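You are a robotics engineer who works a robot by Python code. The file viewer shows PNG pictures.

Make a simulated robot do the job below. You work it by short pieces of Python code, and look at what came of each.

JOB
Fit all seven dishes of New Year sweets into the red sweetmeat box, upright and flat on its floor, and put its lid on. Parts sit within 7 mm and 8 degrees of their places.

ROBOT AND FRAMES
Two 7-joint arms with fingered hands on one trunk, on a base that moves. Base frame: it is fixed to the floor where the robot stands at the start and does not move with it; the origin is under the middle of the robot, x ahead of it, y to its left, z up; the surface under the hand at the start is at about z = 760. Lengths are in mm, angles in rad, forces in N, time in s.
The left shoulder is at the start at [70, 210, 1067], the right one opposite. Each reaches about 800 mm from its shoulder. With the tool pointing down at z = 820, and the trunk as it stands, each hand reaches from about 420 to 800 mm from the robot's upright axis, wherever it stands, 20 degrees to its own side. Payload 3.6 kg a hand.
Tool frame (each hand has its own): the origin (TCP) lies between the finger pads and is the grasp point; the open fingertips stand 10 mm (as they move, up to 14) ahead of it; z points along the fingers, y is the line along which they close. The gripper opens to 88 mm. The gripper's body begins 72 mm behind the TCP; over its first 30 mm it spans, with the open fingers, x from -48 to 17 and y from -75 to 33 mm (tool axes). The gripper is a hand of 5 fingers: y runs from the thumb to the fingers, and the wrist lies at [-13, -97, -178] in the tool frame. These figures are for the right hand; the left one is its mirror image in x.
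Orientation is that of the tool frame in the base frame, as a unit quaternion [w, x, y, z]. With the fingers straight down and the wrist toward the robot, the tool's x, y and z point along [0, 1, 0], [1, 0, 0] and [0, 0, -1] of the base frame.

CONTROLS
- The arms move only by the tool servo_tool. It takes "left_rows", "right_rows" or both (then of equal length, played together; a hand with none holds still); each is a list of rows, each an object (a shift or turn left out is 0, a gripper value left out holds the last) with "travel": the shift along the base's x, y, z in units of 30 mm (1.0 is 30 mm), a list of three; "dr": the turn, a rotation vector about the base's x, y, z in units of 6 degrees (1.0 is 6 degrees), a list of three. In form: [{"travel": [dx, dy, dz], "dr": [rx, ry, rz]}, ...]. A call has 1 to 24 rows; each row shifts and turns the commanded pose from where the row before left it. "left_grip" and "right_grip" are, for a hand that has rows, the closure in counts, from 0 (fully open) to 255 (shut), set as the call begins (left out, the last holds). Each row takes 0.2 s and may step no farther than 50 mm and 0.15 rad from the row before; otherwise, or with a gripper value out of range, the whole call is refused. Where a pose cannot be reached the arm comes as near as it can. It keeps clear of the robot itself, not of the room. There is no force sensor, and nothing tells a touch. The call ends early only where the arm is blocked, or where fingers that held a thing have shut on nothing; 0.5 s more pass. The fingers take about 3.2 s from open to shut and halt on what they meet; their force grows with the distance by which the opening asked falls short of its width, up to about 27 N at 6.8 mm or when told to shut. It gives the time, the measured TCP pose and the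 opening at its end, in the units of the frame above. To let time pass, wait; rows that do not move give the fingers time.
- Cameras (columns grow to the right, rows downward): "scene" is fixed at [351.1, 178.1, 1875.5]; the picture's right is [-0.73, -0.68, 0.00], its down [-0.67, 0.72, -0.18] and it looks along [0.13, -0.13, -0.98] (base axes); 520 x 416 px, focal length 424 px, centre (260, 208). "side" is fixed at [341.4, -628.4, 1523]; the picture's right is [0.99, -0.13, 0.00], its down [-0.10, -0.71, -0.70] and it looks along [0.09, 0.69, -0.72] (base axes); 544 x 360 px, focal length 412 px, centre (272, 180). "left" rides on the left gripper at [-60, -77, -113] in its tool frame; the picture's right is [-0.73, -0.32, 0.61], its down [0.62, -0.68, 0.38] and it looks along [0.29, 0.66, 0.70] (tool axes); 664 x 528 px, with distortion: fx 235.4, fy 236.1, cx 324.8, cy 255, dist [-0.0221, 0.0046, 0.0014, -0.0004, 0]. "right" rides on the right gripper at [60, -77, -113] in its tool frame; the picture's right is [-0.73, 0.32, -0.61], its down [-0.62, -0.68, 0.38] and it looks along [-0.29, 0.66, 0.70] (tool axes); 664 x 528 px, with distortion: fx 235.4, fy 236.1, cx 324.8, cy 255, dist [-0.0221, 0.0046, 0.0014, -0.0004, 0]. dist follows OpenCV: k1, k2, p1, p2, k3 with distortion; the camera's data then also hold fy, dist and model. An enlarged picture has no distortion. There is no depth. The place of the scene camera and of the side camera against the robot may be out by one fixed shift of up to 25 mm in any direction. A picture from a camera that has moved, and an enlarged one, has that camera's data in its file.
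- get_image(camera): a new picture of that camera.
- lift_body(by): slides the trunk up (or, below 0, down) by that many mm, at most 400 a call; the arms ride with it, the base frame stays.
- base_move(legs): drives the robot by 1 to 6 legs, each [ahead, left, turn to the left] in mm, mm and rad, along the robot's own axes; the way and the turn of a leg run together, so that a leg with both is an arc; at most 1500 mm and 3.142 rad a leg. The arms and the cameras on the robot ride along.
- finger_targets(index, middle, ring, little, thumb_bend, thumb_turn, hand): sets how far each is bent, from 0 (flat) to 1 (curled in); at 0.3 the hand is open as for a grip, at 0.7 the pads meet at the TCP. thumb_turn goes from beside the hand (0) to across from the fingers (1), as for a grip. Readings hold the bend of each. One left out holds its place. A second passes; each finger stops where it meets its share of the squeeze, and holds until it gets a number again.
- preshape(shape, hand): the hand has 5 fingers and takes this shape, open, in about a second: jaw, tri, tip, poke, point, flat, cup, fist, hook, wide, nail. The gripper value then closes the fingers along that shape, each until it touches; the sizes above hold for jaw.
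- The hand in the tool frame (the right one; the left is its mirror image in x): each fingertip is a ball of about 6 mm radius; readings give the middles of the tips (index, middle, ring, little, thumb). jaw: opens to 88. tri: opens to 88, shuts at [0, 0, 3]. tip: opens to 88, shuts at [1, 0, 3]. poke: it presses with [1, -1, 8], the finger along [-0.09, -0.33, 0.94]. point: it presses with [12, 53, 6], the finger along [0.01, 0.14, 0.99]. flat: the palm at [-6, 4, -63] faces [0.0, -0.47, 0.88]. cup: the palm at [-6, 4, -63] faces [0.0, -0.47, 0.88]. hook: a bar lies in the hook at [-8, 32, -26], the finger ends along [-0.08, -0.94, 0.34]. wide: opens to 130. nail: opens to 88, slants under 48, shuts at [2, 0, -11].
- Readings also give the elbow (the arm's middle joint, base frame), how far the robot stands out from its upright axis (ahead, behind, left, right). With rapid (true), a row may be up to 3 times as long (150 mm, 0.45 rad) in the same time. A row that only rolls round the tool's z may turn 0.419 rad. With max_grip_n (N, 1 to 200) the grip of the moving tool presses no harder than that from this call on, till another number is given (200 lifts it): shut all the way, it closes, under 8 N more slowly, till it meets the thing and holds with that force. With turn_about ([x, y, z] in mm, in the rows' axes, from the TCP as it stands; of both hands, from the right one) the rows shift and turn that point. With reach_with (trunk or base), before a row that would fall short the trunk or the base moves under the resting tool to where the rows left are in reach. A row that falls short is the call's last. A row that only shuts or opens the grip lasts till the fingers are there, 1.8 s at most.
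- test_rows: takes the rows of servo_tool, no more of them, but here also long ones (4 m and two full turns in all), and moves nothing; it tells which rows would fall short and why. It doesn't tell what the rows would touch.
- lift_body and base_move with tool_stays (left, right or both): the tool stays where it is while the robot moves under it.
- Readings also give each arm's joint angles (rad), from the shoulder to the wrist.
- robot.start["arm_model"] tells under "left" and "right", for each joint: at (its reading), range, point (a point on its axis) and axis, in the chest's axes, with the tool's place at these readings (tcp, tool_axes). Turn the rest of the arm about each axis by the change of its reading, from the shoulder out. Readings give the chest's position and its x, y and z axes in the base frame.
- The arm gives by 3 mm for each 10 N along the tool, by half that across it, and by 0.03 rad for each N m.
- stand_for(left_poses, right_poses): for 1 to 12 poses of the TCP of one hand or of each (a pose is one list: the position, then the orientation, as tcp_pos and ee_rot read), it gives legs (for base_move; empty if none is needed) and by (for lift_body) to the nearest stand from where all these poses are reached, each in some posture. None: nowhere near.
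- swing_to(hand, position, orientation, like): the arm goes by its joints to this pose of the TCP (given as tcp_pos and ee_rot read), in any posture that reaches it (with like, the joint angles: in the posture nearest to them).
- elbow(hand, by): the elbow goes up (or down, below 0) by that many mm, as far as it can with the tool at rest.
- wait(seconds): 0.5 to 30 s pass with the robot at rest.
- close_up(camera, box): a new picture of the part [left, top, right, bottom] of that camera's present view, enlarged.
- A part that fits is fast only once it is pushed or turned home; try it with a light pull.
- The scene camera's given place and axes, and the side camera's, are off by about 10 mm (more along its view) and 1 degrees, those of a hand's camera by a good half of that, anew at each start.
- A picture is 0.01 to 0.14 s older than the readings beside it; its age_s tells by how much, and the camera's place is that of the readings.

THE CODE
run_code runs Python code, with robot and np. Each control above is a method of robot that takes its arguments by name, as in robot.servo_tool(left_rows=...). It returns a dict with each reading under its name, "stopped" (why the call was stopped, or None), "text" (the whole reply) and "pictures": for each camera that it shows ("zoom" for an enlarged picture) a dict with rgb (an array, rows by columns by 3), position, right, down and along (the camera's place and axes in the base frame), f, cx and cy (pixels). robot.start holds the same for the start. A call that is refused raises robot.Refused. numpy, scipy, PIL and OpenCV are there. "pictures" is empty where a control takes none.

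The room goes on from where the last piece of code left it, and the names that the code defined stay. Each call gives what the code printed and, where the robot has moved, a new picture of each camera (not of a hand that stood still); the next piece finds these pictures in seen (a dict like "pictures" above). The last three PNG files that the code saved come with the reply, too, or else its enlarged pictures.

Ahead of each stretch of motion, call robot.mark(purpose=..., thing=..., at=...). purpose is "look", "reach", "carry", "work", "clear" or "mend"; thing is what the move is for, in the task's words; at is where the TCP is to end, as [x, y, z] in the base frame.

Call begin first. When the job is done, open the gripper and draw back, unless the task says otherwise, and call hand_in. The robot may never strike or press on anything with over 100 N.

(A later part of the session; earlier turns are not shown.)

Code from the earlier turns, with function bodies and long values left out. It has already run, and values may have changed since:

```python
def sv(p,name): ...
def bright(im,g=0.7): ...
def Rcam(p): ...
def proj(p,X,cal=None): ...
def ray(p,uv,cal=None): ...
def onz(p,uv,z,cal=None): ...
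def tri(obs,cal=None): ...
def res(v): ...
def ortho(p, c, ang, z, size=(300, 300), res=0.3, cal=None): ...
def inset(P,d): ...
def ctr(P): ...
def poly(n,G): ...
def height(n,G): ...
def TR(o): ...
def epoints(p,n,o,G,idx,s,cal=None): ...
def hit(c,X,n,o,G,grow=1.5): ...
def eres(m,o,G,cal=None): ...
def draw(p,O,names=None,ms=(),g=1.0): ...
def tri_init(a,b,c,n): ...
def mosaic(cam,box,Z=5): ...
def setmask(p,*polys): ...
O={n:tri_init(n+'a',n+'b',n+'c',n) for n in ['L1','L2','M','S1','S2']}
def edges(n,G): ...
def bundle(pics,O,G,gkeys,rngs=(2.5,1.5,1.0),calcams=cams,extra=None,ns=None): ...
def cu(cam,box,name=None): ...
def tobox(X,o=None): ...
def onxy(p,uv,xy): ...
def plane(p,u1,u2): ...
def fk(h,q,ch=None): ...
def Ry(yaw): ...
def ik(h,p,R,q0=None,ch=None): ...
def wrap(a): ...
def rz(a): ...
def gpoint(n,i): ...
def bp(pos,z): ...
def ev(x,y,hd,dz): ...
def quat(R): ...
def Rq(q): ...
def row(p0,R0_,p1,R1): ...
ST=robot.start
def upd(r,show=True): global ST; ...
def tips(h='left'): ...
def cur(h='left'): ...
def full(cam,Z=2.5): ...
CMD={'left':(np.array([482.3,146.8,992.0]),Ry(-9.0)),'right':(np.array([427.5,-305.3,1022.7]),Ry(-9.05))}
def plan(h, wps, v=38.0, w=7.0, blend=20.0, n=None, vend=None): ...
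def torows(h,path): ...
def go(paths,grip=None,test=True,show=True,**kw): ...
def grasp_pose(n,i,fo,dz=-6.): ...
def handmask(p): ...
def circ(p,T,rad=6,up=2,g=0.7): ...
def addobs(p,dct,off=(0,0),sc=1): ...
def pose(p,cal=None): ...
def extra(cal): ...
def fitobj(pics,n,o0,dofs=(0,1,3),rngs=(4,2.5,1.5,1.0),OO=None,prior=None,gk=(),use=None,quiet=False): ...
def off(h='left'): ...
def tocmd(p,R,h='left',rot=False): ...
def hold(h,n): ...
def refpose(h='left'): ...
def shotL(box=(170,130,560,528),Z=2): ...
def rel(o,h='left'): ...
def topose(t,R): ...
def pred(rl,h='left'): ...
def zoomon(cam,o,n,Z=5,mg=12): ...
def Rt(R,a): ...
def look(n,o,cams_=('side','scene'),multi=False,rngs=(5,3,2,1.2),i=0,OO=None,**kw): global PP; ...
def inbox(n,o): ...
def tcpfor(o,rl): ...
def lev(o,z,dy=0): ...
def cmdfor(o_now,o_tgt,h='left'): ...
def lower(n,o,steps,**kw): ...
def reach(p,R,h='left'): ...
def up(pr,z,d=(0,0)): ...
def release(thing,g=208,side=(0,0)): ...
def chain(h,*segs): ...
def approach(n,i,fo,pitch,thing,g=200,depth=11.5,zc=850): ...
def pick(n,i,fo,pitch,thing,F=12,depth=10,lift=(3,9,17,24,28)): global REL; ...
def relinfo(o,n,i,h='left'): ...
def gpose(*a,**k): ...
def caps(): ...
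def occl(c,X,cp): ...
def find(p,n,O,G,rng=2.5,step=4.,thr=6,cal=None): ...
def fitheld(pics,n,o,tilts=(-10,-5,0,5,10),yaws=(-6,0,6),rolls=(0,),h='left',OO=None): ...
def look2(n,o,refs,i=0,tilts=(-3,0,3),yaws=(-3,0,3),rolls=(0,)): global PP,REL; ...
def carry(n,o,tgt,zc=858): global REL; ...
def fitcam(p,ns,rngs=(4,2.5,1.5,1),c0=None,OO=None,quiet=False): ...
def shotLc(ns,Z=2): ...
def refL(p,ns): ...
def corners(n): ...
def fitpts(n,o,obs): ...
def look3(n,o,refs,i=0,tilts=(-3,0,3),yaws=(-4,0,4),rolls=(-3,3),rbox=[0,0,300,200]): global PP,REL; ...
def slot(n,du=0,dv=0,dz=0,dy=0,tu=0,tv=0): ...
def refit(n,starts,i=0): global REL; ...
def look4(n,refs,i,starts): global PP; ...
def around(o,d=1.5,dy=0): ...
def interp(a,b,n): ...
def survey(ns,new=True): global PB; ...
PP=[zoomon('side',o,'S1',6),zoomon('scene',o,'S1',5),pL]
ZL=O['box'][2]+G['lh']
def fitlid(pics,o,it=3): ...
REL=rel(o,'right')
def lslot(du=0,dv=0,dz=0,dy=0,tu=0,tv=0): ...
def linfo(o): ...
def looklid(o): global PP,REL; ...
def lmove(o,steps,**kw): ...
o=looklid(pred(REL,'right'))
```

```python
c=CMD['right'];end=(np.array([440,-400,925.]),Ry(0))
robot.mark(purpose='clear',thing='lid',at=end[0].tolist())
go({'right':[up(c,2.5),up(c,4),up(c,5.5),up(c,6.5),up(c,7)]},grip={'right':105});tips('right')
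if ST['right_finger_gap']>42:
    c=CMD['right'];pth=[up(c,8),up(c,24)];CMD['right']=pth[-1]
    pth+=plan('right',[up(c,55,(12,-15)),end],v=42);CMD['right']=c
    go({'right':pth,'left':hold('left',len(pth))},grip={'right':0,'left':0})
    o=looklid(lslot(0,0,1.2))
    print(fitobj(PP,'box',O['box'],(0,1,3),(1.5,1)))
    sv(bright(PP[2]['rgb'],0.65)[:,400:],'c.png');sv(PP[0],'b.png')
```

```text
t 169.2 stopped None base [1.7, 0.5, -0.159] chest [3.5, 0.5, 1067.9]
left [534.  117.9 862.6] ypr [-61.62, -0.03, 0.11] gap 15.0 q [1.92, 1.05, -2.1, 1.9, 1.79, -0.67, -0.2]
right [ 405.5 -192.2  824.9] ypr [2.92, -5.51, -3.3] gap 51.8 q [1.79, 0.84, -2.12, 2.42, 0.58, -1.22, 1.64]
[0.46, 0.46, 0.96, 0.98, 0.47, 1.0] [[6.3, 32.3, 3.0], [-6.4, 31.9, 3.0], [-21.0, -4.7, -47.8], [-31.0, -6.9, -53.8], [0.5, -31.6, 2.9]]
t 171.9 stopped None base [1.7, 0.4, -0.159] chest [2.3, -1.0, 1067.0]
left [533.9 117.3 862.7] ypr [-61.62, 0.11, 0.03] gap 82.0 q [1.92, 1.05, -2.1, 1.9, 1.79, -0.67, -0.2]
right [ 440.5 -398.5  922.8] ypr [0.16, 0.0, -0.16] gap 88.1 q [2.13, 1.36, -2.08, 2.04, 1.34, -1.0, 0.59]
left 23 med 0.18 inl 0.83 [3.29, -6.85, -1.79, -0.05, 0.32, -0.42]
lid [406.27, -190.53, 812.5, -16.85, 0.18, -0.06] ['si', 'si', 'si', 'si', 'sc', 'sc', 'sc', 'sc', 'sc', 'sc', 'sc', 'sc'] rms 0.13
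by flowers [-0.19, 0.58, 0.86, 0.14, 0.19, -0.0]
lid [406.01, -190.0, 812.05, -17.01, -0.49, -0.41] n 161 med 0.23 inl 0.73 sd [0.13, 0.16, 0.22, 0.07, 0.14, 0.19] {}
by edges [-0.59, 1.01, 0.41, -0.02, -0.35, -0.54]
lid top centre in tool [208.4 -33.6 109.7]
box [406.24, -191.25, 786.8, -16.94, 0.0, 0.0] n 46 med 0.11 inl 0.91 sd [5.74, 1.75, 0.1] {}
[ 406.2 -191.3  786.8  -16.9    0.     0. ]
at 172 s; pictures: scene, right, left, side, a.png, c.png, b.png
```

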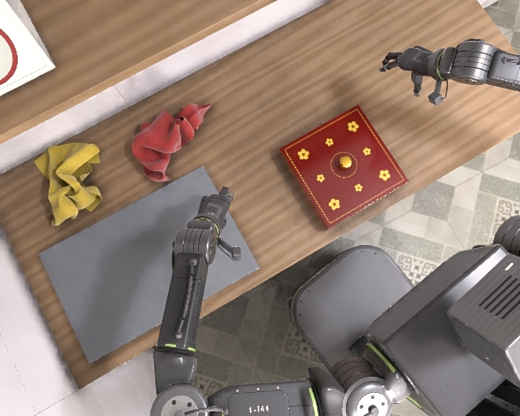

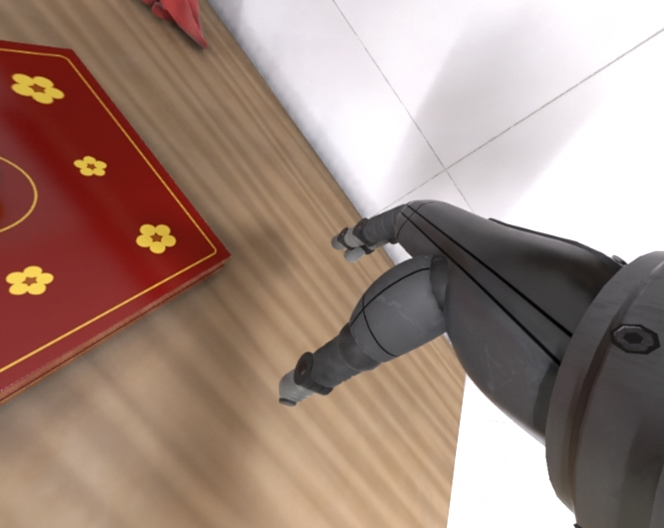

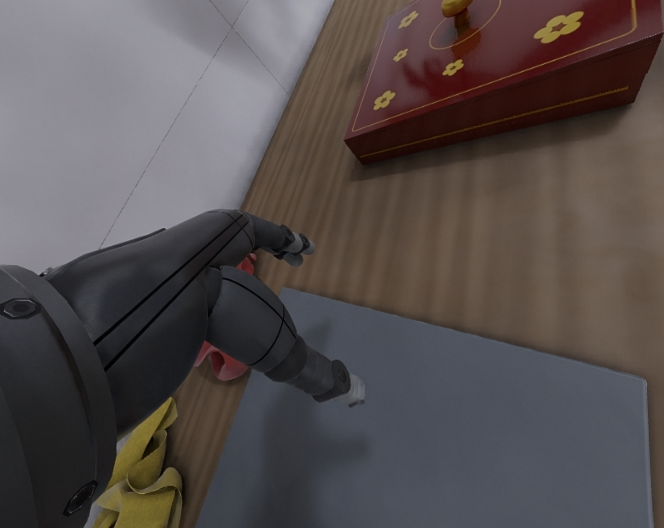

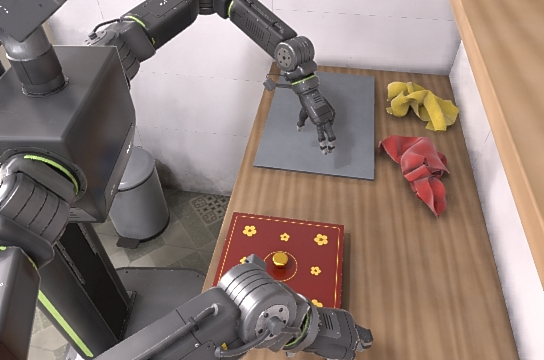

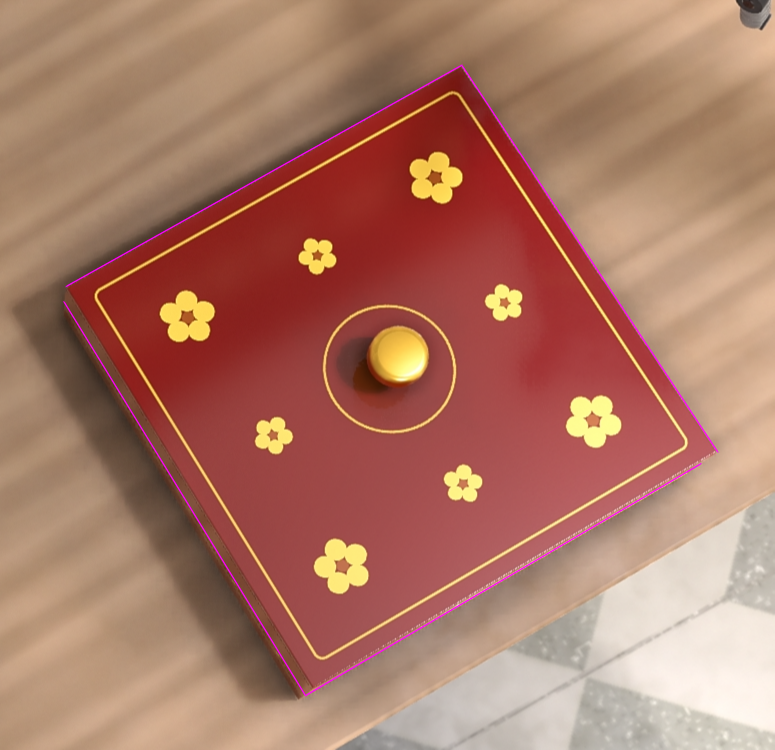

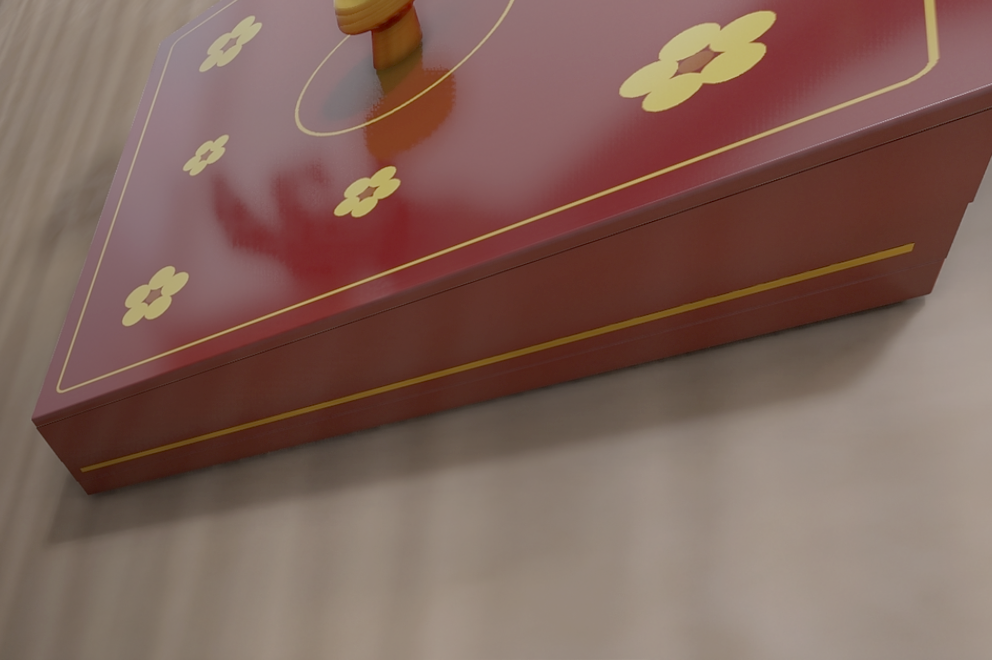

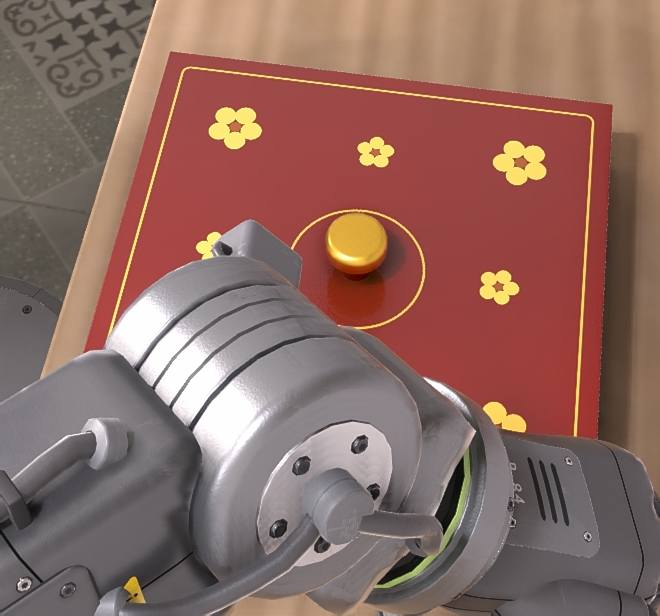

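Request:
hand_in()

```text
Handed in.
```

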